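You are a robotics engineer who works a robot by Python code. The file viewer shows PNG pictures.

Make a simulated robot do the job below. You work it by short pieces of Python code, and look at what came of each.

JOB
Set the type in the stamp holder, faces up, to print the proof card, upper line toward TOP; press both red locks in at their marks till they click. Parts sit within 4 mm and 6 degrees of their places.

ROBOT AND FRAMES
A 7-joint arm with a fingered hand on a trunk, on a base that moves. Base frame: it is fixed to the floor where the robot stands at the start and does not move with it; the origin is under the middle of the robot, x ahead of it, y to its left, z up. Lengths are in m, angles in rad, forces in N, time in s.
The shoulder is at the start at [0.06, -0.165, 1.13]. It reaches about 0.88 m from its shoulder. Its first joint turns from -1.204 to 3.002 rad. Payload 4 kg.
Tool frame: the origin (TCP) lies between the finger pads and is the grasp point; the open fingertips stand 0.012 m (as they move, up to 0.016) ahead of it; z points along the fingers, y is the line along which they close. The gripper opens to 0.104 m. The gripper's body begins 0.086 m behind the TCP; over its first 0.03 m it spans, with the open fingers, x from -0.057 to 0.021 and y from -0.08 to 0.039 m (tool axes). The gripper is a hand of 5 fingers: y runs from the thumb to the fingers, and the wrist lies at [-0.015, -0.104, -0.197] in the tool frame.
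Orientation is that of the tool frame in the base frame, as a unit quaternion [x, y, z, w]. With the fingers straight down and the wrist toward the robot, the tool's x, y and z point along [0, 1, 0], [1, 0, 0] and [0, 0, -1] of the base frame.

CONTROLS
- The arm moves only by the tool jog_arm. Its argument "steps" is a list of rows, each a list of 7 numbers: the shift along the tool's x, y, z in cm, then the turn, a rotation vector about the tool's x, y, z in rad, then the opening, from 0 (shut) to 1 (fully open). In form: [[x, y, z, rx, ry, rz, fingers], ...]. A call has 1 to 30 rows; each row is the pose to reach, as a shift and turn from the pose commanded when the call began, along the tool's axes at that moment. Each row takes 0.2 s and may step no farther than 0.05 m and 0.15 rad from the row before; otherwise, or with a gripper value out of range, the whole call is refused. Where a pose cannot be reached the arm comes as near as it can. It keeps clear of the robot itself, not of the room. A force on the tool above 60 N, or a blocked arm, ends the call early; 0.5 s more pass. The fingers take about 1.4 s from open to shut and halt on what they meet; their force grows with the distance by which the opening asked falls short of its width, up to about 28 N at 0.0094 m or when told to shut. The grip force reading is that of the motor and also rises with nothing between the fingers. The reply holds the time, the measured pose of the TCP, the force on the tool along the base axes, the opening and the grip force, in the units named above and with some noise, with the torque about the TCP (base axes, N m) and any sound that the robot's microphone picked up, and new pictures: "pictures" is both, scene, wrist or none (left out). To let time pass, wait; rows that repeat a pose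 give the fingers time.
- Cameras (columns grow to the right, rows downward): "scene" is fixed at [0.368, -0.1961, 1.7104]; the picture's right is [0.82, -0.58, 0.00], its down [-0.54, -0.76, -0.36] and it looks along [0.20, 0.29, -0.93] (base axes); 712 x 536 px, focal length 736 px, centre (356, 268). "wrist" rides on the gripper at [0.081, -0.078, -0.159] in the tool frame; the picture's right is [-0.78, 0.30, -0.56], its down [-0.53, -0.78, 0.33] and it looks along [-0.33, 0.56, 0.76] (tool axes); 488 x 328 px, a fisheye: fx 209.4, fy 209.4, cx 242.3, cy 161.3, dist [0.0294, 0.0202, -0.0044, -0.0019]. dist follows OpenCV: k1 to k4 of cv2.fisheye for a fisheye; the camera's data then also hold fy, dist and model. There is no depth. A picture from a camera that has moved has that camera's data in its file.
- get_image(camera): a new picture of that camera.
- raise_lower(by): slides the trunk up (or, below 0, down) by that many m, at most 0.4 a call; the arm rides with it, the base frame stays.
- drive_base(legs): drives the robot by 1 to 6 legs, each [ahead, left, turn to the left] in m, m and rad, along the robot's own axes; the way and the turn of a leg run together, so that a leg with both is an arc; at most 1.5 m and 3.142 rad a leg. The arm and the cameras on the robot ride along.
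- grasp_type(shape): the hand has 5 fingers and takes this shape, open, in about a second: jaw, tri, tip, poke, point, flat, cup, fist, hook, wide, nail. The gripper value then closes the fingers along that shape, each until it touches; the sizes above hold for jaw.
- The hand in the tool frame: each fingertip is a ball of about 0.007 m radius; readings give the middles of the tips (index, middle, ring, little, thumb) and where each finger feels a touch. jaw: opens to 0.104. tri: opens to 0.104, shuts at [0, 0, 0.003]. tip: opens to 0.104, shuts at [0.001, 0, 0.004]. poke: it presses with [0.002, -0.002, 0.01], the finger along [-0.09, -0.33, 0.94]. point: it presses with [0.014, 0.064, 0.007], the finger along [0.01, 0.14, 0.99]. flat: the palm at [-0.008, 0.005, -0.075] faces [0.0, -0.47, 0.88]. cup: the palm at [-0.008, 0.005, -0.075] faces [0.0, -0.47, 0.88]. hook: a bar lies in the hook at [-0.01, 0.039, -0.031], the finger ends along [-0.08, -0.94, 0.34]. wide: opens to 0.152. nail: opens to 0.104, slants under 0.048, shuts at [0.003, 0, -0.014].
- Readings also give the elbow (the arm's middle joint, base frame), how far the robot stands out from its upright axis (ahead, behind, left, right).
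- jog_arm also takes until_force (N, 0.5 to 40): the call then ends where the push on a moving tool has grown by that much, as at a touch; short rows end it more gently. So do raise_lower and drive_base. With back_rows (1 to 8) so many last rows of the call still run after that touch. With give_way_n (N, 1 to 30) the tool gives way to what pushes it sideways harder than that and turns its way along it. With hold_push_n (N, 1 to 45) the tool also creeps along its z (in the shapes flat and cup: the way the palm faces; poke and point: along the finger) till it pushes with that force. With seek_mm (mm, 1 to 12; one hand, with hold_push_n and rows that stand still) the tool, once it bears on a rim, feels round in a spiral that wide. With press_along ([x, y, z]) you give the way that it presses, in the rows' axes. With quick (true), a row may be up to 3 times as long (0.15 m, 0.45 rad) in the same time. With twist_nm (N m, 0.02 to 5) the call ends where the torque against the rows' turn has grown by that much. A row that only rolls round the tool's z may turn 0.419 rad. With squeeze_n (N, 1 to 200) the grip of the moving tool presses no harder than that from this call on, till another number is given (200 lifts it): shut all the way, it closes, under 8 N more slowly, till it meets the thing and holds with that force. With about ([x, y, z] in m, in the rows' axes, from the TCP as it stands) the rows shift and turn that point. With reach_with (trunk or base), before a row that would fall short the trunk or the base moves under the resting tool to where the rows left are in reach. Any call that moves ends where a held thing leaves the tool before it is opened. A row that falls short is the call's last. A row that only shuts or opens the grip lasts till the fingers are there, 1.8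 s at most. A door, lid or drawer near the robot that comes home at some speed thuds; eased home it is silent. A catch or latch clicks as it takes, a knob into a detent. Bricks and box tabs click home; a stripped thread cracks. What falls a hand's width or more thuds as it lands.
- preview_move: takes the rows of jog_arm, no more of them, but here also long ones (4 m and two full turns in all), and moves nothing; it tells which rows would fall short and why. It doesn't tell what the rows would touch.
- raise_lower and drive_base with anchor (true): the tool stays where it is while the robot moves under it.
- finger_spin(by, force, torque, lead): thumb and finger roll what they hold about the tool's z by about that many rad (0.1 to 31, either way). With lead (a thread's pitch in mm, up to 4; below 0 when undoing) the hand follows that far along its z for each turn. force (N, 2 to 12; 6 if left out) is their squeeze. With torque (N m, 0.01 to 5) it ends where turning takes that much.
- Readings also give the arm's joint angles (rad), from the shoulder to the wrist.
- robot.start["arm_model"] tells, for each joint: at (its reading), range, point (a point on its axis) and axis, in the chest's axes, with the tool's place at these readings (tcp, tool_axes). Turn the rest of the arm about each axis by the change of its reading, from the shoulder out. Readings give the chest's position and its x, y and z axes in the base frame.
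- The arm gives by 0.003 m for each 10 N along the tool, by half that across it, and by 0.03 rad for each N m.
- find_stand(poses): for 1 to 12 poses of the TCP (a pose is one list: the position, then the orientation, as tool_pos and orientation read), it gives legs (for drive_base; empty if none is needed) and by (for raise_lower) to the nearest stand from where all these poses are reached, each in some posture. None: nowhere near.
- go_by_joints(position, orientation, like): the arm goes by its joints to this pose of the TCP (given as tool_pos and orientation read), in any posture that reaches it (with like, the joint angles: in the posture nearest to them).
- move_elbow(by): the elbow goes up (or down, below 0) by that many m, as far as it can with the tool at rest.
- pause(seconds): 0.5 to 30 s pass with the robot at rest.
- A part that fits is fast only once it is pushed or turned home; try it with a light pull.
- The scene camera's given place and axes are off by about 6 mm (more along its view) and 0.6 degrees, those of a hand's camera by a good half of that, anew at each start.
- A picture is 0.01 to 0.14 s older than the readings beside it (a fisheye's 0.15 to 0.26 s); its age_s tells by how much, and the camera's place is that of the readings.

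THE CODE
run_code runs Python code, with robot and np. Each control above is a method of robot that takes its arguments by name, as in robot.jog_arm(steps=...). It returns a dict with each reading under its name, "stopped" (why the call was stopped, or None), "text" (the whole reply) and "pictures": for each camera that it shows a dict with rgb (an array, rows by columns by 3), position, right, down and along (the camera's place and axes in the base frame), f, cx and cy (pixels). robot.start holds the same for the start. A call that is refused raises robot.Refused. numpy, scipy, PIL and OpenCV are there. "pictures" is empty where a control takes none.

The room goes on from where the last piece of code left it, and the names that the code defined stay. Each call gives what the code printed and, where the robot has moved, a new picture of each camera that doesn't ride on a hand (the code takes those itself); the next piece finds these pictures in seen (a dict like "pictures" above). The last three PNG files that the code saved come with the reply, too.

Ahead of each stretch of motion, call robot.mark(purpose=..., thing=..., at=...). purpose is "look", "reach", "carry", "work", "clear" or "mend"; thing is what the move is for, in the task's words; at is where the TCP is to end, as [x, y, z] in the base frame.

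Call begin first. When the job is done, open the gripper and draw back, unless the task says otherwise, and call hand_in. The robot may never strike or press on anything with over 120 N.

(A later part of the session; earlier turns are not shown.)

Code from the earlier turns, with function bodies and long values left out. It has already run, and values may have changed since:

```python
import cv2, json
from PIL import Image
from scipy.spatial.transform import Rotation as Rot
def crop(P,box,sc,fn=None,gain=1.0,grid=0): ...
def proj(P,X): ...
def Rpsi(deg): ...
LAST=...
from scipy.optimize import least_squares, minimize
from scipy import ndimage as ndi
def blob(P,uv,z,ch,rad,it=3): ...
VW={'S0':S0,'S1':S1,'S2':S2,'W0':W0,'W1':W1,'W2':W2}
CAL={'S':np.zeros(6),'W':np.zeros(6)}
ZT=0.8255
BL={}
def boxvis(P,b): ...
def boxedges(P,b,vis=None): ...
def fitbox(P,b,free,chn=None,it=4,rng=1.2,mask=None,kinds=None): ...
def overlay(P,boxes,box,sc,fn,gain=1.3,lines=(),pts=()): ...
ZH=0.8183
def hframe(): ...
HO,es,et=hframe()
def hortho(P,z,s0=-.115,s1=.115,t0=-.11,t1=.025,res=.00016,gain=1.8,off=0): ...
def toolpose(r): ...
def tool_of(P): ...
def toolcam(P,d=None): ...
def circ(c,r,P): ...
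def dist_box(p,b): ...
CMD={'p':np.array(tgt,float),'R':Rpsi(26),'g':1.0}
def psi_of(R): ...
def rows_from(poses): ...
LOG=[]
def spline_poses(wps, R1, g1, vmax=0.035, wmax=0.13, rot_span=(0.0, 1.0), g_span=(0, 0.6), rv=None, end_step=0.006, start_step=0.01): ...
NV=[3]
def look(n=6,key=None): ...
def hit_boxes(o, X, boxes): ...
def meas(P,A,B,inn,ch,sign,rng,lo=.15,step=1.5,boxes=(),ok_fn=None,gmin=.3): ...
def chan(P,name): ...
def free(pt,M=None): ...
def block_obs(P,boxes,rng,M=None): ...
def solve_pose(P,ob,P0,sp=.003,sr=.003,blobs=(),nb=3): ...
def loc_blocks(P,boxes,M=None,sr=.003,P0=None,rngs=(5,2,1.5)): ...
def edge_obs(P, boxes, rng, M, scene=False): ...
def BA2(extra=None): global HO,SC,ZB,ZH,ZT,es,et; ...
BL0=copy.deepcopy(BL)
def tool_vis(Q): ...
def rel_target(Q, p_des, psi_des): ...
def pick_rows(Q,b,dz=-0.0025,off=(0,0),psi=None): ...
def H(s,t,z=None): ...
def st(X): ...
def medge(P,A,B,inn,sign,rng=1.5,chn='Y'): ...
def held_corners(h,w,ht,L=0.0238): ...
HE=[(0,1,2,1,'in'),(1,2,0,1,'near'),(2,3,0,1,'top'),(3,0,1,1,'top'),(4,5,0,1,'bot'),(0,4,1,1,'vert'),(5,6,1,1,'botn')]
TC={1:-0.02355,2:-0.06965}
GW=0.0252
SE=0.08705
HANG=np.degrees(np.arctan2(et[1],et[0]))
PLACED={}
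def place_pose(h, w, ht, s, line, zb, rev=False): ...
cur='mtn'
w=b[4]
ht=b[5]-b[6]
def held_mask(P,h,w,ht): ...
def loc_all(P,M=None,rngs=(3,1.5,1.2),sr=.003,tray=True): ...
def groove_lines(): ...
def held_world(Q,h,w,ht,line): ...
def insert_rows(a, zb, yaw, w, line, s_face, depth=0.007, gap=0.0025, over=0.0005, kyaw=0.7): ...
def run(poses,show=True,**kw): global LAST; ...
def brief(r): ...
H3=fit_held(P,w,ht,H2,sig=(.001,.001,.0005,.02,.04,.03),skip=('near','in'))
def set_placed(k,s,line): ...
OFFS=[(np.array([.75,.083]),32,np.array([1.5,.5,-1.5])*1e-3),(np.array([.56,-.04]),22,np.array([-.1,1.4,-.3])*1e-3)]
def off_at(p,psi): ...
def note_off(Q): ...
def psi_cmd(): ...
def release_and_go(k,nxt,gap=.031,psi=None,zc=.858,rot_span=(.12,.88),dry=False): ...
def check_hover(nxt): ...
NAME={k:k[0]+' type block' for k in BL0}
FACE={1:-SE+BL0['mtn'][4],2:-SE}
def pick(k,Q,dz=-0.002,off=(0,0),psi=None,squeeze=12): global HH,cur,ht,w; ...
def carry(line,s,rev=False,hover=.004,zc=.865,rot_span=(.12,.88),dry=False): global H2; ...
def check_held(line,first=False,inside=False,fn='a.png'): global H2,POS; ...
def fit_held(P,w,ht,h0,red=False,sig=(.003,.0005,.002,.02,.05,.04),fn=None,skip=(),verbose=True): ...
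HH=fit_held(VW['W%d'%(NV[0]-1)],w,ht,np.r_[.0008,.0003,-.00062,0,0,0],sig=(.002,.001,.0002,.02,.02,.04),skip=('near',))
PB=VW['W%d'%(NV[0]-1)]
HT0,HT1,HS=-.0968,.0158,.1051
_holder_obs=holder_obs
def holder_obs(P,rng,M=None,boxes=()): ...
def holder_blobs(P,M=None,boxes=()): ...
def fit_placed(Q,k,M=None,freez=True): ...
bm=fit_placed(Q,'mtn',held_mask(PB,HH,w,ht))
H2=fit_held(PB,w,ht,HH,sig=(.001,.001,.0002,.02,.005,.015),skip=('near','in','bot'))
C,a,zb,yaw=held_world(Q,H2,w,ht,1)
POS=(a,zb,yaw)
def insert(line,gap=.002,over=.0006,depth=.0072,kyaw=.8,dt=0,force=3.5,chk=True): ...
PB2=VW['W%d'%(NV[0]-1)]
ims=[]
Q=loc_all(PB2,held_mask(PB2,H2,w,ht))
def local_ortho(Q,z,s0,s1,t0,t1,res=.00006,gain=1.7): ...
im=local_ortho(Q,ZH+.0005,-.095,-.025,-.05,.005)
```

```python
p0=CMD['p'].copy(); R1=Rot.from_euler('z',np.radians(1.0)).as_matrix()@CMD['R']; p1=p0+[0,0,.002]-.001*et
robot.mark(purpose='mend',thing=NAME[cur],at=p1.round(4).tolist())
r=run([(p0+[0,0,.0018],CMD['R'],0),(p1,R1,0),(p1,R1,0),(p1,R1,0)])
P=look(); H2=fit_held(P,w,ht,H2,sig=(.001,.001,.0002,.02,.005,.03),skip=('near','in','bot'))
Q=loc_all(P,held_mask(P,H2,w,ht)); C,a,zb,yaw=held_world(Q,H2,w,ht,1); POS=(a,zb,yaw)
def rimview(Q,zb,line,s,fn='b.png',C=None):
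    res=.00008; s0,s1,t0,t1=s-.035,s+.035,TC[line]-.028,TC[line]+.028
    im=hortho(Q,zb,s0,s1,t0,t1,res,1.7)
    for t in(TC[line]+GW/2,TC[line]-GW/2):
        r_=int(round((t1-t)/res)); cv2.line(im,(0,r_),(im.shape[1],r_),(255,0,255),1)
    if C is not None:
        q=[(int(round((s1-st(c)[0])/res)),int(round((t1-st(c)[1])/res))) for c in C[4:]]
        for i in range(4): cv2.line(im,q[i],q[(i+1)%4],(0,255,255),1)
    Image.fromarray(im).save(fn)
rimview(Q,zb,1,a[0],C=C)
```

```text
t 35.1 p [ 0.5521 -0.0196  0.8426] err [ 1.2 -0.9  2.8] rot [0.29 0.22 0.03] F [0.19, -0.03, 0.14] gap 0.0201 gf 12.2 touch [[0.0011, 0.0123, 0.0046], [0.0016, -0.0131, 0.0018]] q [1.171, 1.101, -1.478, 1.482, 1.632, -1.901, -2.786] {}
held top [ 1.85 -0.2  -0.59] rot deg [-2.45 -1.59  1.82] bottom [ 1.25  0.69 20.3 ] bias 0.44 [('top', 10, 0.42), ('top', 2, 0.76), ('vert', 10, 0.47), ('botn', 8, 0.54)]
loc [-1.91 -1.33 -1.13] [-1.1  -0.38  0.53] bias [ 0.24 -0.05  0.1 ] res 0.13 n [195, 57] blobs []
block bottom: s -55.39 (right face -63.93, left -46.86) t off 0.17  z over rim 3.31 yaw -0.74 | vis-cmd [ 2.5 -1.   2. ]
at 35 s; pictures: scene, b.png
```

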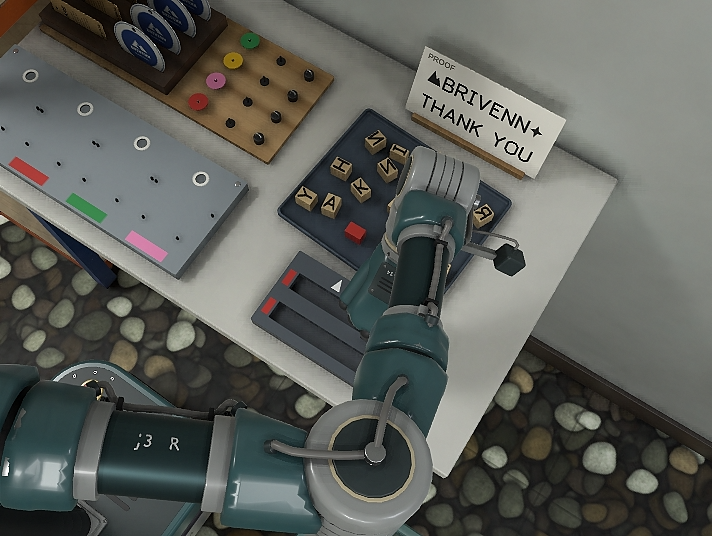

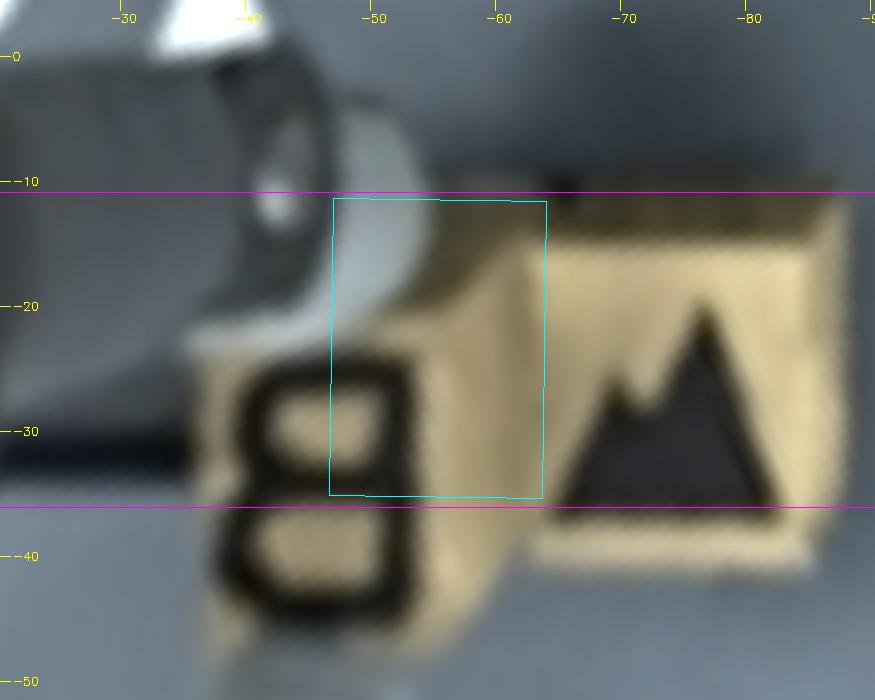

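```python
r=insert(1,gap=.0026,dt=-.00025,force=3)
```

```text
t 36.7 p [ 0.5515 -0.0206  0.8318] err [-0.2  1.3  2.5] rot [ 0.19  0.29 -0.15] F [-0.3, 1.6, -0.6] gap 0.0198 gf 12.1 touch [[0.001, 0.0107, 0.0043], [0.0013, -0.0129, 0.003]] q [1.152, 1.1, -1.484, 1.47, 1.618, -1.881, -2.806] {}
held top [ 1.73 -0.04 -0.59] rot deg [ -2.47 -12.91   2.56] bottom [-2.96  0.75 19.78] bias 0.32 [('top', 5, 0.21), ('top', 3, 0.45), ('vert', 6, 0.28)]
loc [-1.98 -0.54 -1.16] [-0.51 -0.92 -0.2 ] bias [ 0.24 -0.09  0.06] res 0.12 n [188, 51] blobs [[-0.11, 0.07]]
block bottom: s -53.68 (right face -62.21, left -45.14) t off -1.71  z over rim -6.64 yaw -0.65 | vis-cmd [ 1.  -0.8  2.1]
at 37 s; pictures: scene, b.png
```

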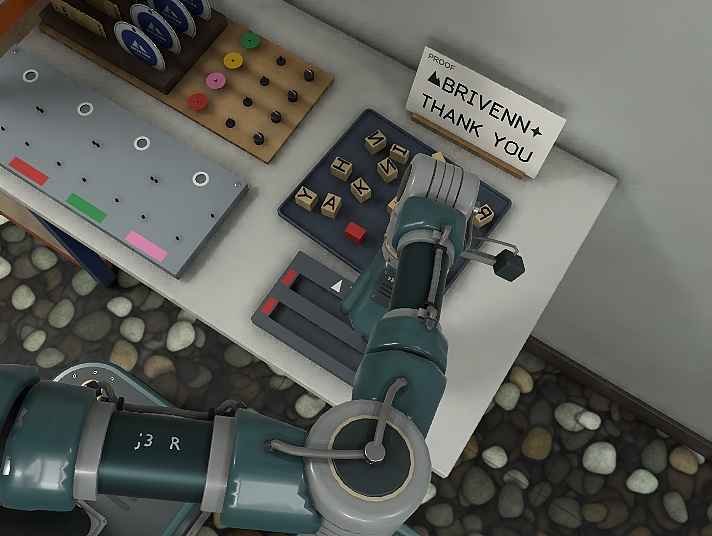

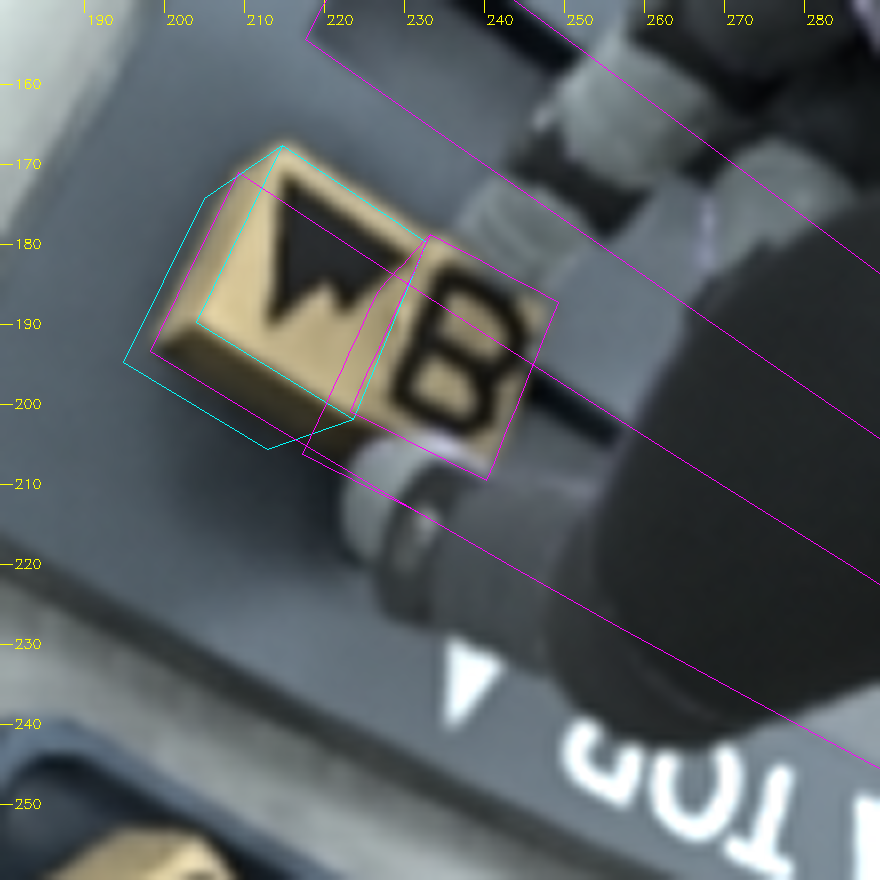

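```python
def release_and_go(k,nxt,gap=.031,psi=None,zc=.858,rot_span=(.12,.88),dry=False,wmax=.14,relgap=None):
    b=BL[nxt]; psi=b[2] if psi is None else psi; g=gap/.104; p0=CMD['p'].copy(); R0=CMD['R']; gr=g if relgap is None else relgap/.104
    hov=np.array([b[0],b[1],ZT+.0195]); hov=hov-off_at(hov,psi); d=hov-p0; g0=CMD['g']; CMD['g']=gr
    ps=spline_poses([p0+[0,0,.014],np.r_[(p0+d*.15)[:2],zc],np.r_[(p0+d*.88)[:2],zc],hov+[0,0,.005],hov],Rpsi(psi),g,rot_span=rot_span,g_span=(.15,.7),rv=np.array([0,0,np.radians(psi-psi_cmd())]),start_step=.008,end_step=.003,wmax=wmax)
    CMD['g']=g0; ps=ps+[ps[-1]]
    pv=robot.preview_move(steps=rows_from(ps[:30]))['text'].split('\nfingertips')[0]; print(len(ps),pv)
    if dry or not pv.startswith('every row'): return None
    robot.mark(purpose='clear',thing=NAME[k],at=(p0+[0,0,.014]).round(4).tolist())
    run([(p0,R0,gr)],show=False)
    robot.mark(purpose='reach',thing=NAME[nxt],at=[round(b[0],4),round(b[1],4),round(b[5]-.0025,4)])
    r=run(ps[:30])
    if len(ps)>30: r=run(ps[30:])
    return check_hover(nxt)
def done(line):
    set_placed(cur,FACE[line]+w/2,line); FACE[line]+=w
done(1)
Q=release_and_go('B','R',rot_span=(.08,.95),wmax=.148)
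```

```text
28 would fall short: row 23 (row 23: joint 4 at its end (1 is at the shoulder); short by 0.008 m and 4.538 rad; another posture of the arm reaches the last pose; with reach_with the robot looks for a place from which the rows are in reach)
at 37 s; pictures: scene
```

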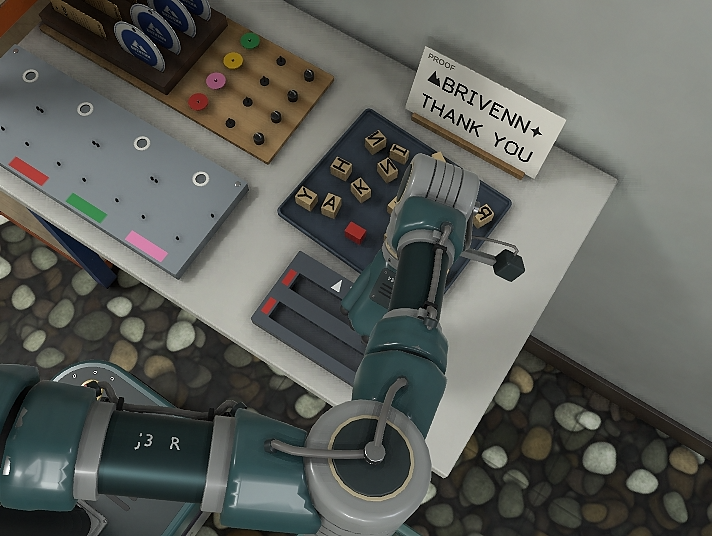

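```python
def rows_from(poses):
    p0,R0=CMD['p'],CMD['R']; out=[]; prev=np.zeros(3)
    for p,R,g in poses:
        v=Rot.from_matrix(R0.T@R).as_rotvec(); a=np.linalg.norm(v)
        if a>1:
            alt=v*(a-2*np.pi)/a
            if np.linalg.norm(alt-prev)<np.linalg.norm(v-prev): v=alt
        prev=v; out.append([*(R0.T@(p-p0)*100),*v,float(np.clip(g,0,1))])
    return out
Q=release_and_go('B','R',rot_span=(.08,.95),wmax=.148)
```

```text
28 every row is in reach
t 44.0 p [0.7569 0.0437 0.8513] err [-0.3  1.1  3.4] rot [ 0.08  0.08 -0.06] F [-0.2, 0.5, 0.7] gap 0.0303 gf 0.0 touch None q [1.171, 1.091, -1.449, 1.447, 0.85, -0.902, 1.031] {}
loc [ 1.55 -2.56 -0.62] [-3.77 -2.17  2.34] bias [0.24 0.   0.  ] res 0.14 n [623, 0] blobs []
tool [0.7589 0.0437 0.852 ] -2.61 block in tool [-0.3 -0.7 24.5] vis-cmd [1.7 1.  4.1]
at 44 s; pictures: scene, a.png
```

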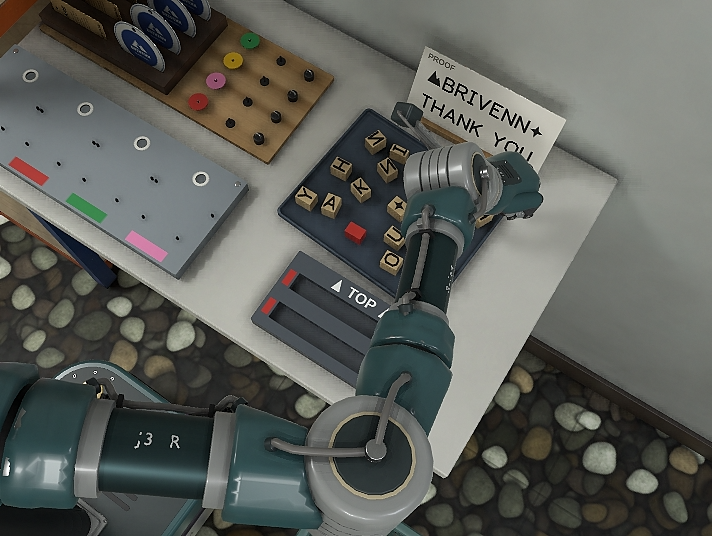

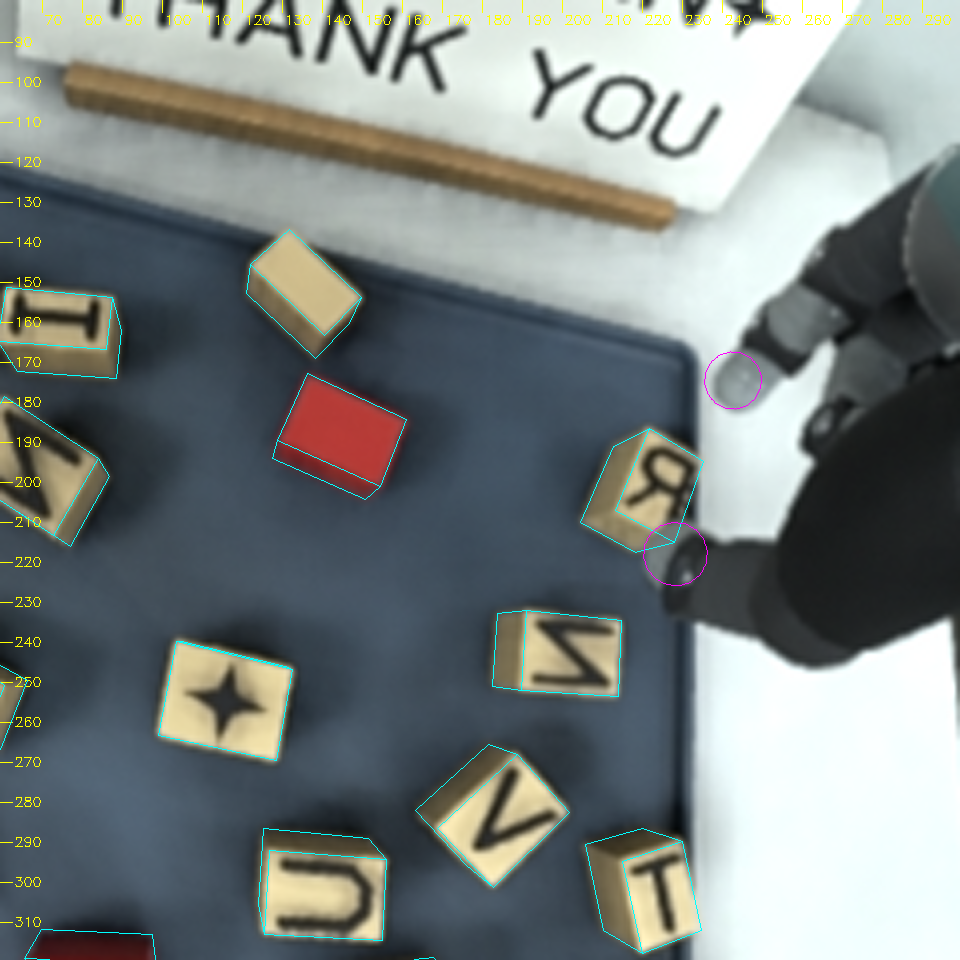

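```python
CMD['p']=CMD['p']+[0,0,.0025]; OFFS[-1]=(OFFS[-1][0],OFFS[-1][1],OFFS[-1][2]-[0,0,.0025])
def carry(line,s,rev=False,hover=.0035,zc=.865,rot_span=(.12,.8),dry=False):
    global H2
    pd,psi=place_pose(HH,w,ht,s,line,ZH+hover,rev); pd=pd-off_at(pd,psi); p0=CMD['p'].copy(); d=pd-p0
    ps=spline_poses([p0+[0,0,.022],np.r_[(p0+d*.15)[:2],zc],np.r_[(p0+d*.88)[:2],zc],pd+[0,0,.012],pd],Rpsi(psi),0.0,rot_span=rot_span,rv=np.array([0,0,np.radians(psi-psi_cmd())]),start_step=.008,end_step=.0015,wmax=.14)
    ps=ps[:-1]+[(pd+[0,0,.001],ps[-1][1],0.),ps[-1],ps[-1]]
    pv=robot.preview_move(steps=rows_from(ps[:30]))['text'].split('\nfingertips')[0]; print(len(ps),pv)
    if dry or not pv.startswith('every row'): return None
    robot.mark(purpose='carry',thing=NAME[cur],at=H(s,TC[line],ZH+.0125).round(4).tolist())
    r=run(ps[:30])
    if len(ps)>30: r=run(ps[30:])
    return check_held(line,first=True)
def check_held(line,first=False,inside=False,fn='a.png',skip=()):
    global H2,POS
    P=look(); h0=HH if first else H2
    H2=fit_held(P,w,ht,h0,red=cur[0]=='L',sig=(.001,.001,.0002,.02,.005 if inside else .03,.03),skip=('near','in')+(('bot','botn') if inside else ())+tuple(skip))
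    Q=loc_all(P,held_mask(P,H2,w,ht)); C,a,zb,yaw=held_world(Q,H2,w,ht,line); POS=(a,zb,yaw); print('tool s,t,z',(st(tool_vis(Q)[0])*1e3).round(2),round((tool_vis(Q)[0][2]-ZH)*1e3,2),'cmd',(st(CMD['p'])*1e3).round(2),round((CMD['p'][2]-ZH)*1e3,2),'face',round(FACE[line]*1e3,2))
    if first: note_off(Q)
    overlay(Q,[np.r_[b[:6],ZH] for b in PLACED.values()],(190,160,280,240),10,fn,1.6,lines=groove_lines()+[(C[a],C[b]) for a,b,*_ in HE])
    if not inside: rimview(Q,zb,line,a[0],C=C)
    return Q
Q=pick('R',Q)
if 0.018<LAST['finger_gap']<0.025: Q=carry(1,FACE[1]+w/2+.004)
```

```text
corr [ -1.4  -0.2 -26.5] -0.08
t 46.4 p [0.7559 0.0424 0.8225] err [ 0.1 -0.1 -1.4] rot [0.   0.   0.18] F [0.5, 0.3, 0.8] gap 0.0184 gf 11.8 touch [[0.001, 0.0107, 0.0041], [-0.0001, -0.0124, 0.0029]] q [1.122, 1.068, -1.454, 1.408, 0.813, -0.853, 1.058] {}
loc [-1.05 -2.44  2.15] [-6.07 -5.36  0.62] bias [0.27 0.   0.  ] res 0.14 n [605, 0] blobs []
expected [ 0.15  0.07 -5.51]
held top [ 0.87 -0.49 -5.49] rot deg [ 0.37 -0.61 -2.78] bottom [ 0.64 -0.62 15.43] bias 0.08 [('in', 27, 0.1), ('top', 1, 0.59), ('top', 7, 0.29), ('bot', 28, 0.09), ('vert', 15, -0.02), ('botn', 8, 0.08)]
13 every row is in reach
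t 49.1 p [ 0.5462 -0.0045  0.837 ] err [-0.7  1.1 -0.4] rot [ 0.29  0.21 -0.1 ] F [0.6, 0.3, 0.1] gap 0.018 gf 11.8 touch [[0.0013, 0.0104, 0.0045], [0.0008, -0.0132, 0.0025]] q [0.932, 1.635, -1.525, 2.107, 0.637, -0.579, 1.035] {}
held top [ 0.85 -0.22 -5.49] rot deg [0.53 1.86 0.02] bottom [ 1.53 -0.41 15.42] bias 0.02 [('top', 3, -0.01), ('top', 5, 0.09), ('bot', 28, 0.02), ('vert', 16, -0.01), ('botn', 8, 0.01)]
loc [-1.39 -1.43 -0.71] [-4.07 -4.99  0.18] bias [ 0.21 -0.13 -0.12] res 0.09 n [448, 345] blobs [[-0.02, -0.01], [-0.06, 0.02], [-0.05, 0.06]]
block bottom: s -35.75 (right face -44.51, left -27.00) t off 0.54  z over rim 2.60 yaw -2.84 | vis-cmd [ 0.2  1.5 -1.2]
tool s,t,z [-37.38 -22.59] 18.01 cmd [-38.72 -23.4 ] 19.23 face -49.48
at 49 s; pictures: scene, a.png, b.png
```

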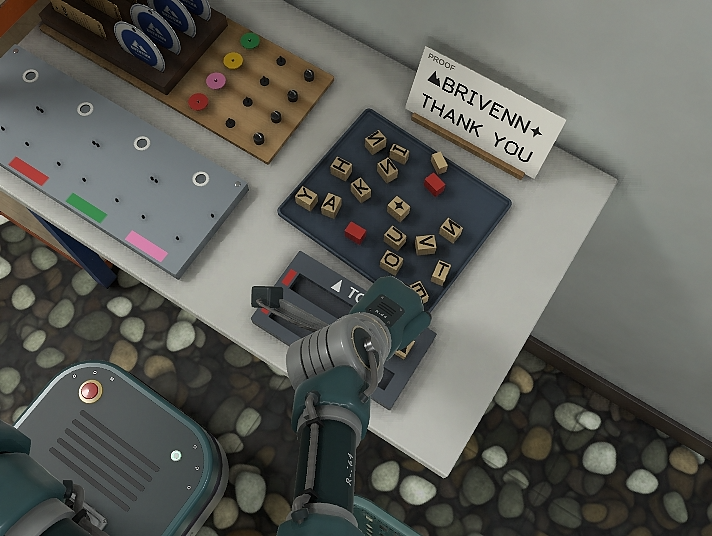

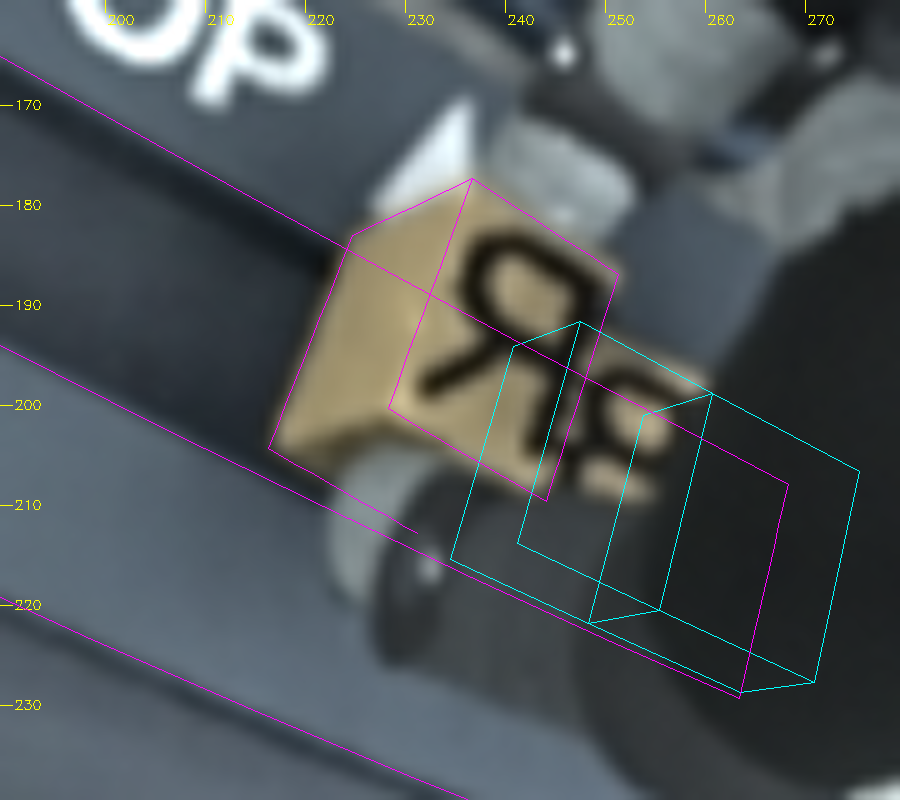

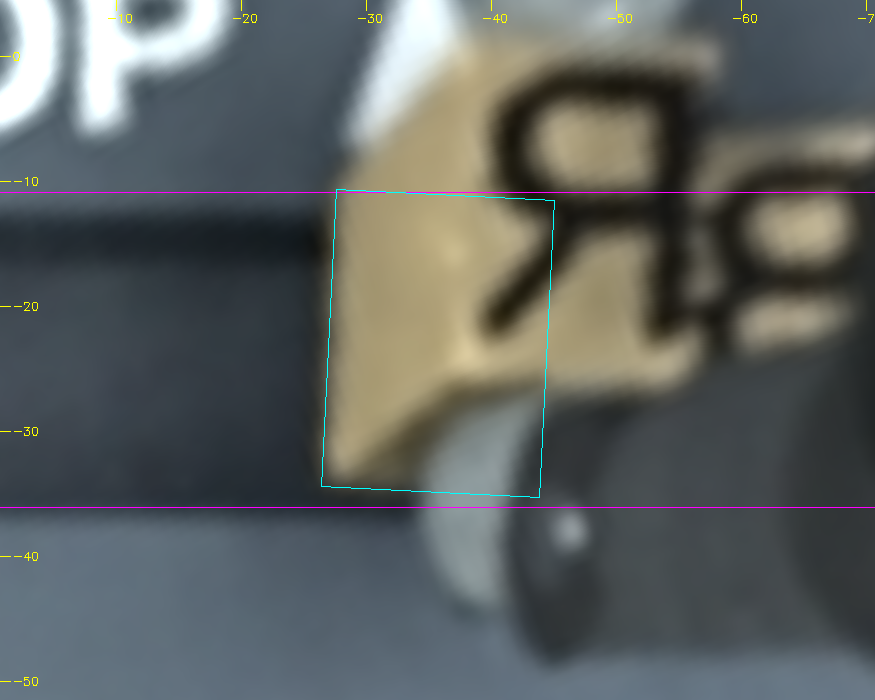

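```python
print(LAST['chest position'],LAST['chest axes'])
LAST=robot.pause(seconds=0.5); brief(LAST); print(LAST['chest position'],LAST['chest axes'])
Q=check_held(1)
```

```text
[0.0379, 0.1928, 1.1999] [[0.9364, 0.3508, -0.001], [-0.3508, 0.9364, 0.0039], [0.0023, -0.0033, 1.0]]
t 49.6 p [ 0.5464 -0.0045  0.8372] err [-0.5  1.1 -0.2] rot [ 0.29  0.21 -0.1 ] F [-0.04, -0.06, -0.18] gap 0.018 gf 12.2 touch [[0.0014, 0.0111, 0.0037], [0.0007, -0.0131, 0.0031]] q [0.932, 1.635, -1.525, 2.107, 0.639, -0.579, 1.033] {}
[0.0379, 0.1928, 1.1999] [[0.9365, 0.3508, -0.001], [-0.3508, 0.9365, 0.0039], [0.0023, -0.0033, 1.0]]
held top [ 0.88 -0.18 -5.48] rot deg [0.77 2.01 0.37] bottom [ 1.61 -0.46 15.43] bias -0.01 [('top', 2, -0.15), ('top', 5, 0.0), ('bot', 28, -0.0), ('vert', 16, -0.01), ('botn', 8, -0.1)]
loc [-1.43 -1.03 -0.61] [-4.33 -5.07  0.28] bias [ 0.22 -0.11 -0.13] res 0.09 n [448, 343] blobs [[-0.03, -0.01], [-0.04, -0.0], [-0.05, 0.04]]
block bottom: s -35.98 (right face -44.73, left -27.23) t off 0.39  z over rim 2.58 yaw -3.20 | vis-cmd [ 0.3  1.2 -1.2]
tool s,t,z [-37.7 -22.7] 18.0 cmd [-38.72 -23.4 ] 19.23 face -49.48
at 50 s; pictures: scene, a.png, b.png
```

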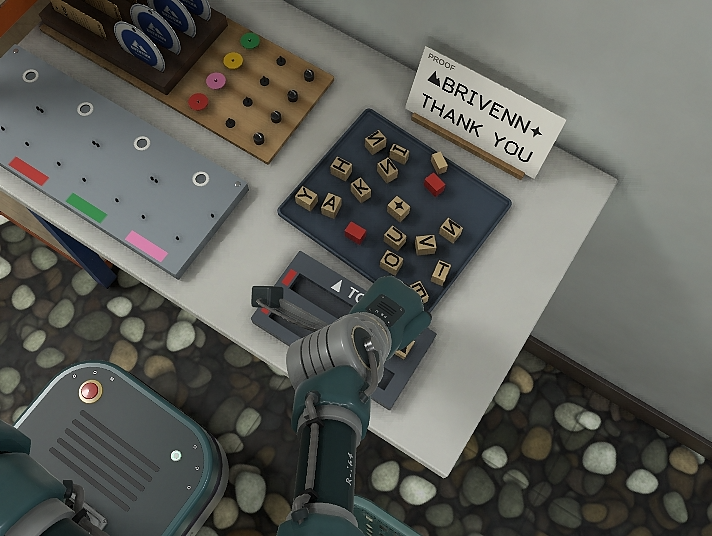

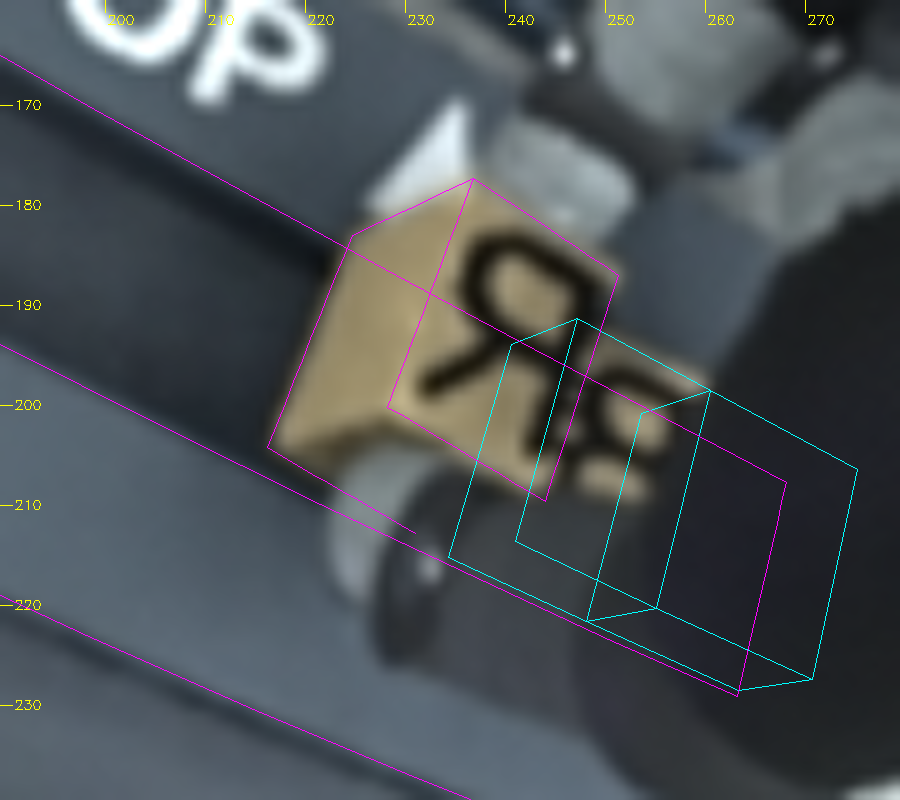

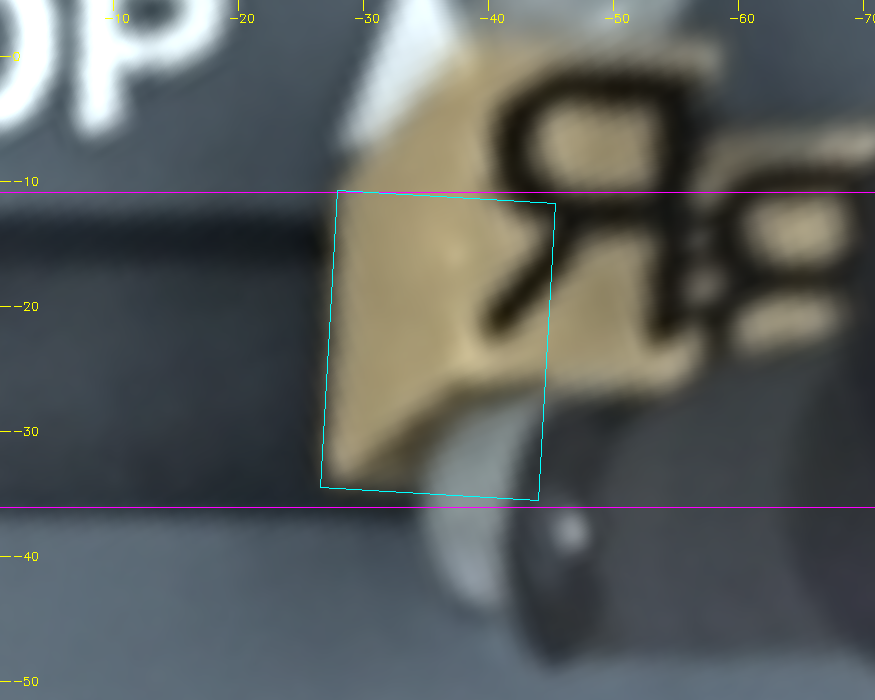

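```python
def make_ref(Q,b,psi):
    # glyph picture of a block as it lies on the tray, in the axes the hand will hold it in
    R=Rpsi(psi); xs=np.arange(-b[4]/2+.0012,b[4]/2-.0008,.0006); ys=np.arange(-.0075,.0105,.0006)
    G=np.stack([*np.meshgrid(xs,ys,indexing='ij'),np.full((len(xs),len(ys)),-.0008)],-1).reshape(-1,3)
    uv=proj(Q,np.array([b[0],b[1],b[5]])+G@R.T); ok=~(((uv[:,0]-229)**2+(uv[:,1]-217)**2<11**2)|((uv[:,0]>229)&(uv[:,1]>207)))
    v=ndi.map_coordinates(chan(Q,'R'),[uv[:,1],uv[:,0]],order=3,prefilter=False)
    return G[ok],v[ok]
HE2=[(4,5,0,'bot',0,1),(0,4,1,'vert',0,1),(1,5,0,'nvert',.12,1),(5,6,1,'botn',0,.35),(0,1,2,'in',0,1),(2,3,0,'topr',.25,1),(3,0,1,'topf',0,1)]
def fit_held2(P,w,ht,h0,ref=None,red=False,sig=(.001,.001,.0002,.03,.03,.04),skip=(),fn=None,verbose=True):
    T=toolcam(P); h=np.array(h0,float); h0=h.copy(); cC=chan(T,'RG' if red else 'RB'); cL=chan(T,'R'); j=1 if red else 2
    for rng in(2.5,1.5,1.2):
        C=held_corners(h,w,ht); ob=[]
        for ia,ib,ii,kind,t0,t1 in HE2:
            if kind in skip: continue
            A=C[ia]+(C[ib]-C[ia])*t0; B=C[ia]+(C[ib]-C[ia])*t1; tt=lambda X:(X-C[ia])@(C[ib]-C[ia])/np.sum((C[ib]-C[ia])**2)
            col=lambda c:c[:,0]-c[:,j]
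            def inside(i): return (col(i)>max(14,.72*col(i).max())) if kind.startswith('top') else col(i)>8
            if kind in('in','nvert'): modes=[(cL,lambda i,o,pt:inside(i)&(col(o)>4)&(i[:,0]>o[:,0]+22),1,3)]
            else: modes=[(cL,lambda i,o,pt:inside(i)&(col(o)<(35 if red else 6))&(i[:,0]>o[:,0]+35),1,4),(cC,lambda i,o,pt:inside(i)&(col(o)<(35 if red else 6))&(i[:,0]<=o[:,0]+35),2,1.5)]
            for ch,okf,cls,gm in modes:
                X,pt,nn=meas(T,A,B,C[ii],ch,1,rng,step=.8,gmin=gm,lo=.25 if kind=='botn' else .12,ok_fn=okf)
                if len(X): ob.append((ia,ib,tt(X),pt,nn,kind,cls))
        def f(x):
            C=held_corners(x[:6],w,ht)
            r=[(((proj(T,C[ia]+(C[ib]-C[ia])*t[:,None])-pt)*nn).sum(1)-(x[6]*(.4 if kind in('in','nvert') else 1) if cls==1 else x[7]))/((.35 if cls==1 else .7)*(1.5 if kind.startswith('top') else 1)) for ia,ib,t,pt,nn,kind,cls in ob]
            if ref is not None:
                uv=proj(T,x[:3]+ref[0]@Rot.from_rotvec(x[3:6]).as_matrix().T); v=ndi.map_coordinates(cL,[uv[:,1],uv[:,0]],order=3,prefilter=False)
                g=ref[0][:,:2]*100; A_=np.c_[np.ones(len(v)),ref[1],ref[1]*g[:,0],ref[1]*g[:,1]]; wt=np.ones(len(v))
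                for _ in range(2): co=np.linalg.lstsq(A_*wt[:,None],v*wt,rcond=None)[0]; e=v-A_@co; wt=1/np.sqrt(1+(e/10)**2)
                r.append(e/25)
            return np.concatenate(r+[(x[:6]-h0)/np.array(sig),[(x[6]-.2)/.15,(x[7]-.3)/.25]])
        s=least_squares(f,np.r_[h,.2,.3],loss='cauchy',x_scale=[.001]*3+[.03]*3+[.3,.3]); h=s.x[:6]
    C=held_corners(h,w,ht); bc=C[4:].mean(0); ne=sum(len(o[2]) for o in ob)
    if verbose: print('held top',(h[:3]*1e3).round(2),'rot',np.degrees(h[3:]).round(2),'bottom',(bc*1e3).round(2),'bias',s.x[6:].round(2),'photo',round(np.median(abs(s.fun[ne:-8]))*25,1) if ref is not None else None,' '.join('%s%d:%d/%.2f'%(k,c,len(t),np.median(((proj(T,C[ia]+(C[ib]-C[ia])*t[:,None])-pt)*nn).sum(1))) for ia,ib,t,pt,nn,k,c in ob))
    if fn: overlay(T,[],(205,165,265,225),10,fn,1.6,lines=[(C[a],C[b]) for a,b,*_ in HE2])
    return h
print([(k,VW[k]['read']['time']) for k in VW if 'read' in VW[k]])
n_=NV[0]-1
Qh=loc_all(VW['W%d'%(n_-3)],rngs=(4,1.5,1.2)); REF=make_ref(Qh,BL0['R'],BL0['R'][2])
for k in(n_-2,n_-1,n_): h=fit_held2(VW['W%d'%k],w,ht,HH,REF,fn='a.png')
print('B'); Qh=loc_all(VW['W10'],rngs=(4,1.5,1.2)); rb=make_ref(Qh,BL0['B'],BL0['B'][2])
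for k in(11,12,13,14,15): fit_held2(VW['W%d'%k],BL0['B'][4],.021,np.r_[.001,0,-.0006,0,0,0],rb)
print('mtn'); Qh=loc_all(VW['W3'],rngs=(4,1.5,1.2)); rb=make_ref(Qh,BL0['mtn'],BL0['mtn'][2])
for k in(4,5,6,8): fit_held2(VW['W%d'%k],BL0['mtn'][4],.021,np.r_[-.001,.0006,-.0012,0,0,0],rb)
```

```text
[('W3', 11.8), ('W4', 14.8), ('W5', 17.3), ('W6', 18.7), ('W7', 18.7), ('W8', 19.6), ('W9', 21.1), ('W10', 25.0), ('W11', 27.4), ('W12', 33.0), ('W13', 34.3), ('W14', 35.1), ('W15', 36.7), ('W16', 44.0), ('W17', 46.4), ('W18', 49.1), ('W19', 49.6)]
loc [ 1.45 -2.47 -0.76] [-3.09 -1.39  2.34] bias [0.24 0.   0.  ] res 0.14 n [584, 0] blobs []
held top [ 0.29 -0.57 -5.42] rot [-0.29  0.99 -3.  ] bottom [ 0.66 -0.47 15.5 ] bias [0.09 0.24] photo 2.9 bot1:29/-0.00 vert1:16/0.10 nvert1:2/0.36 botn2:7/0.21 in1:1/1.11 topf2:6/0.29
held top [ 0.73 -0.19 -5.49] rot [-0.05  1.19 -1.17] bottom [ 1.16 -0.17 15.43] bias [0.25 0.1 ] photo 2.6 bot1:28/0.25 vert1:3/0.23 vert2:13/0.02 nvert1:11/0.20 botn1:3/-0.33 botn2:4/0.12 topf2:5/0.11
held top [ 0.72 -0.2  -5.49] rot [ 0.02  1.16 -1.02] bottom [ 1.14 -0.21 15.42] bias [0.23 0.16] photo 2.5 bot1:28/0.30 vert1:2/0.19 vert2:14/-0.00 nvert1:10/0.20 botn1:4/-0.24 botn2:3/0.51 topf2:5/0.10
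B
loc [ 1.47 -1.2   1.9 ] [-1.28 -4.25 -0.05] bias [0.28 0.   0.  ] res 0.09 n [745, 0] blobs []
held top [ 0.59 -0.22 -0.57] rot [-1.4   0.16 -1.26] bottom [ 0.66  0.29 20.42] bias [0.19 0.32] photo 3.1 bot1:28/0.21 vert1:15/0.20 nvert1:8/0.27 botn1:5/-0.01 botn2:2/0.45 topr1:2/0.20 topf2:2/0.21
held top [ 1.73  0.05 -0.54] rot [-0.67  1.32 -1.05] bottom [ 2.21  0.29 20.46] bias [-0.12  0.04] photo 3.4 bot1:5/0.60 vert1:12/-0.22 vert2:2/0.31 nvert1:11/-0.00 botn2:6/-0.25 topf2:2/-0.11
held top [ 1.6   0.89 -0.55] rot [1.29 0.39 0.59] bottom [ 1.74  0.42 20.44] bias [0.15 0.25] photo 3.9 bot1:1/0.91 vert1:7/-0.00 vert2:1/-0.20 nvert1:6/0.13 botn2:7/0.20 topr1:2/0.30 topf2:2/0.15
held top [ 1.72  0.74 -0.53] rot [0.89 0.84 0.6 ] bottom [ 2.03  0.42 20.46] bias [0.   0.27] photo 3.9 vert1:7/-0.12 vert2:3/-0.44 nvert1:7/0.05 botn2:7/0.43 topr1:2/0.22 topf2:2/0.27
held top [ 1.16 -0.1  -0.55] rot [-0.66  0.03  0.84] bottom [ 1.17  0.14 20.45] bias [0.17 0.28] photo 3.4 vert1:1/-0.05 topr2:1/0.03 topf2:2/0.27
mtn
loc [-0.31  0.18 -0.42] [0.25 3.   0.8 ] bias [0.26 0.   0.  ] res 0.06 n [749, 0] blobs []
held top [ 0.69 -0.81 -4.66] rot [ 0.75 -0.52  0.39] bottom [ 0.5  -1.08 16.33] bias [ 0.13 -0.31] photo 2.0 bot1:28/0.21 vert1:16/-0.00 nvert1:2/0.31 botn1:1/-0.97 botn2:9/-0.37 in1:29/0.11 topr1:16/0.06 topf1:2/-0.25 topf2:14/-0.40
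held top [-1.35  1.28 -1.31] rot [1.67 1.04 0.13] bottom [-0.96  0.67 19.68] bias [ 0.24 -0.01] photo 3.1 bot1:27/0.30 vert1:16/0.20 nvert1:9/0.22 botn1:7/0.21 botn2:1/0.31 topr1:12/0.20 topf1:2/0.10 topf2:18/-0.11
held top [-0.35  0.4  -4.81] rot [ 5.56 -0.1  -1.42] bottom [-0.41 -1.63 16.09] bias [ 0.13 -0.2 ] photo 2.3 bot1:27/0.30 vert1:17/0.10 nvert1:11/0.18 botn1:3/-0.12 botn2:6/-0.21 topr1:11/0.00 topf1:3/-0.10 topf2:19/-0.19
held top [-0.34  0.37 -4.85] rot [ 6.14 -0.14 -1.23] bottom [-0.42 -1.88 16.03] bias [ 0.15 -0.11] photo 2.3 bot1:27/0.20 vert1:17/0.10 nvert1:11/0.20 botn1:3/-0.09 botn2:6/-0.09 topr1:11/0.00 topf1:3/-0.10 topf2:19/-0.10
at 50 s; pictures: a.png
```

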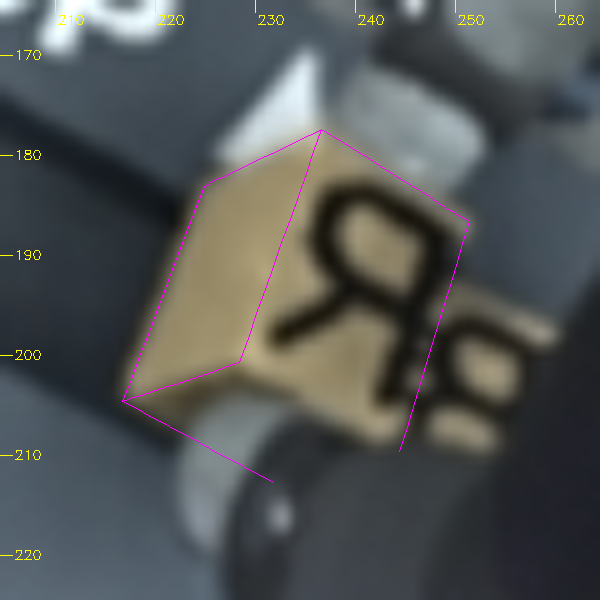

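```python
_f2=fit_held2
import inspect
def fit_held3(P,w,ht,h0,ref=None,red=False,sig=(.0012,.0012,.03,.03,.04),skip=(),fn=None,verbose=True):
    T=toolcam(P); h=np.array(h0,float); h0=h.copy(); cC=chan(T,'RG' if red else 'RB'); cL=chan(T,'R'); j=1 if red else 2; fr=[0,1,3,4,5]
    rho=lambda r:np.sign(r)*np.sqrt(np.log1p(r*r))
    for rng in(2.5,1.5,1.2):
        C=held_corners(h,w,ht); ob=[]
        for ia,ib,ii,kind,t0,t1 in HE2:
            if kind in skip: continue
            A=C[ia]+(C[ib]-C[ia])*t0; B=C[ia]+(C[ib]-C[ia])*t1; tt=lambda X:(X-C[ia])@(C[ib]-C[ia])/np.sum((C[ib]-C[ia])**2)
            col=lambda c:c[:,0]-c[:,j]
            def inside(i): return (col(i)>max(14,.72*col(i).max())) if kind.startswith('top') else col(i)>8
            if kind in('in','nvert'): modes=[(cL,lambda i,o,pt:inside(i)&(col(o)>4)&(i[:,0]>o[:,0]+22),1,3)]
            else: modes=[(cL,lambda i,o,pt:inside(i)&(col(o)<(35 if red else 6))&(i[:,0]>o[:,0]+35),1,4),(cC,lambda i,o,pt:inside(i)&(col(o)<(35 if red else 6))&(i[:,0]<=o[:,0]+35),2,1.5)]
            for ch,okf,cls,gm in modes:
                X,pt,nn=meas(T,A,B,C[ii],ch,1,rng,step=.8,gmin=gm,lo=.25 if kind=='botn' else .12,ok_fn=okf)
                if len(X): ob.append((ia,ib,tt(X),pt,nn,kind,cls))
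        def f(y):
            x=h0.copy(); x[fr]=y[:5]; C=held_corners(x,w,ht)
            r=[rho((((proj(T,C[ia]+(C[ib]-C[ia])*t[:,None])-pt)*nn).sum(1)-(y[5]*(.4 if kind in('in','nvert') else 1) if cls==1 else y[6]))/((.35 if cls==1 else .7)*(1.5 if kind.startswith('top') else 1))) for ia,ib,t,pt,nn,kind,cls in ob]
            if ref is not None:
                uv=proj(T,x[:3]+(ref[0]*(1+y[7]))@Rot.from_rotvec(x[3:6]).as_matrix().T); v=ndi.map_coordinates(cL,[uv[:,1],uv[:,0]],order=3,prefilter=False)
                g=ref[0][:,:2]*100; A_=np.c_[np.ones(len(v)),ref[1],ref[1]*g[:,0],ref[1]*g[:,1]]; wt=np.ones(len(v))
                for _ in range(2): co=np.linalg.lstsq(A_*wt[:,None],v*wt,rcond=None)[0]; e=v-A_@co; wt=1/np.sqrt(1+(e/10)**2)
                r.append(rho(e/15)*.6)
            return np.concatenate(r+[(x-h0)[fr]/np.array(sig),[(y[5]-.2)/.1,(y[6]-.2)/.2,y[7]/.01]])
        s=least_squares(f,np.r_[h[fr],.2,.2,0],x_scale=[.001]*2+[.03]*3+[.3,.3,.01]); h[fr]=s.x[:5]
    C=held_corners(h,w,ht); bc=C[4:].mean(0); ne=sum(len(o[2]) for o in ob)
    if verbose: print('held top',(h[:3]*1e3).round(2),'rot',np.degrees(h[3:]).round(2),'bottom',(bc*1e3).round(2),'bias',s.x[5:].round(3),'photo',round(np.median(abs(s.fun[ne:-8]))*25,1) if ref is not None else None,' '.join('%s%d:%d/%.2f'%(k,c,len(t),np.median(((proj(T,C[ia]+(C[ib]-C[ia])*t[:,None])-pt)*nn).sum(1))) for ia,ib,t,pt,nn,k,c in ob))
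    if fn: overlay(T,[],(205,165,265,225),10,fn,1.6,lines=[(C[a],C[b]) for a,b,*_ in HE2])
    return h
def check_held(line,first=False,inside=False,fn='a.png',skip=(),P=None,pics=True):
    global H2,POS
    P=look() if P is None else P; h0=HH if first else H2
    H2=fit_held3(P,w,ht,h0,REF,red=cur[0]=='L',skip=(('bot','botn') if inside else ())+tuple(skip))
    Q=loc_all(P,held_mask(P,H2,w,ht)); C,a,zb,yaw=held_world(Q,H2,w,ht,line); POS=(a,zb,yaw); print('tool s,t,z',(st(tool_vis(Q)[0])*1e3).round(2),round((tool_vis(Q)[0][2]-ZH)*1e3,2),'cmd',(st(CMD['p'])*1e3).round(2),round((CMD['p'][2]-ZH)*1e3,2),'face',round(FACE[line]*1e3,2))
    if first: note_off(Q)
    if pics:
        overlay(Q,[np.r_[b[:6],ZH] for b in PLACED.values()],(190,160,280,240),8,fn,1.6,lines=groove_lines()+[(C[a],C[b]) for a,b,*_ in HE2])
        if not inside: rimview(Q,zb,line,a[0],C=C)
    return Q
def insert(line,gap=None,over=.0007,depth=None,kyaw=.9,dt=0,force=3,chk=True):
    a,zb,yaw=POS; s_face=FACE[line]
    if depth is None: depth=min(.0075,H2[2]+ht-.0121)
    p0=CMD['p']; R1=Rot.from_euler('z',-np.radians(yaw*kyaw)).as_matrix()@CMD['R']; g=CMD['g']
    dt=TC[line]-a[1]+dt; ds1=(s_face+gap+w/2-a[0]) if gap is not None else max(0,s_face+.002+w/2-a[0]); ds2=s_face-over+w/2-a[0]; hz=zb-ZH; up=np.array([0,0,1.])
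    f=lambda ds,z:(p0+dt*et+ds*es+up*(z-hz),R1,g)
    ps=[f(ds1,max(.001,hz*.65)),f(ds1,min(hz*.3,.001)),f(ds1,-.0015),f(ds1,-depth),f((ds1+ds2)/2,-depth),f(ds2,-depth),f(ds2,-depth)]
    robot.mark(purpose='carry',thing=NAME[cur],at=H(s_face+w/2,TC[line],ZH+.013).round(4).tolist())
    r=run(ps,until_force=force)
    if chk: check_held(line,inside=True,fn='b.png')
    return r
Q=check_held(1,P=VW['W19'],pics=False)
r=insert(1)
```

```text
held top [ 0.7  -0.2  -5.48] rot [ 0.18  1.33 -0.97] bottom [ 1.19 -0.27 15.44] bias [0.213 0.15  0.002] photo 2.5 bot1:28/0.25 vert1:2/0.22 vert2:14/0.01 nvert1:10/0.18 botn1:4/-0.28 botn2:3/0.47 topf2:5/0.11
loc [-1.43 -1.03 -0.61] [-4.33 -5.07  0.28] bias [ 0.22 -0.11 -0.13] res 0.09 n [448, 343] blobs [[-0.03, -0.01], [-0.04, -0.0], [-0.05, 0.04]]
block bottom: s -36.42 (right face -45.17, left -27.67) t off 0.56  z over rim 2.57 yaw -1.87 | vis-cmd [ 0.3  1.2 -1.2]
tool s,t,z [-37.7 -22.7] 18.0 cmd [-38.72 -23.4 ] 19.23 face -49.48
t 51.2 p [ 0.5474 -0.0114  0.831 ] err [-0.9 -0.9 -0.5] rot [ 0.    0.   -0.23] F [-0.6, 0.9, -0.1] gap 0.018 gf 11.8 touch [[0.0018, 0.0124, 0.004], [0.0004, -0.0116, 0.0028]] q [0.918, 1.635, -1.531, 2.082, 0.644, -0.534, 0.995] {}
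held top [ 0.72 -0.09 -5.48] rot [ 0.1   1.75 -0.84] bottom [ 1.36 -0.14 15.43] bias [0.202 0.187 0.003] photo 2.5 vert1:8/0.20 vert2:8/0.20 nvert1:7/0.10 topf2:5/0.10
loc [-1.07 -1.86  0.81] [-5.04 -1.38 -2.41] bias [ 0.21 -0.14 -0.12] res 0.08 n [432, 368] blobs [[-0.04, 0.02], [-0.06, 0.03], [-0.09, 0.09]]
block bottom: s -40.46 (right face -49.21, left -31.71) t off -0.23  z over rim -3.63 yaw -0.26 | vis-cmd [-0.4  1.9 -1.5]
tool s,t,z [-41.86 -23.62] 11.8 cmd [-43.73 -23.96] 13.32 face -49.48
at 51 s; pictures: scene, b.png
```

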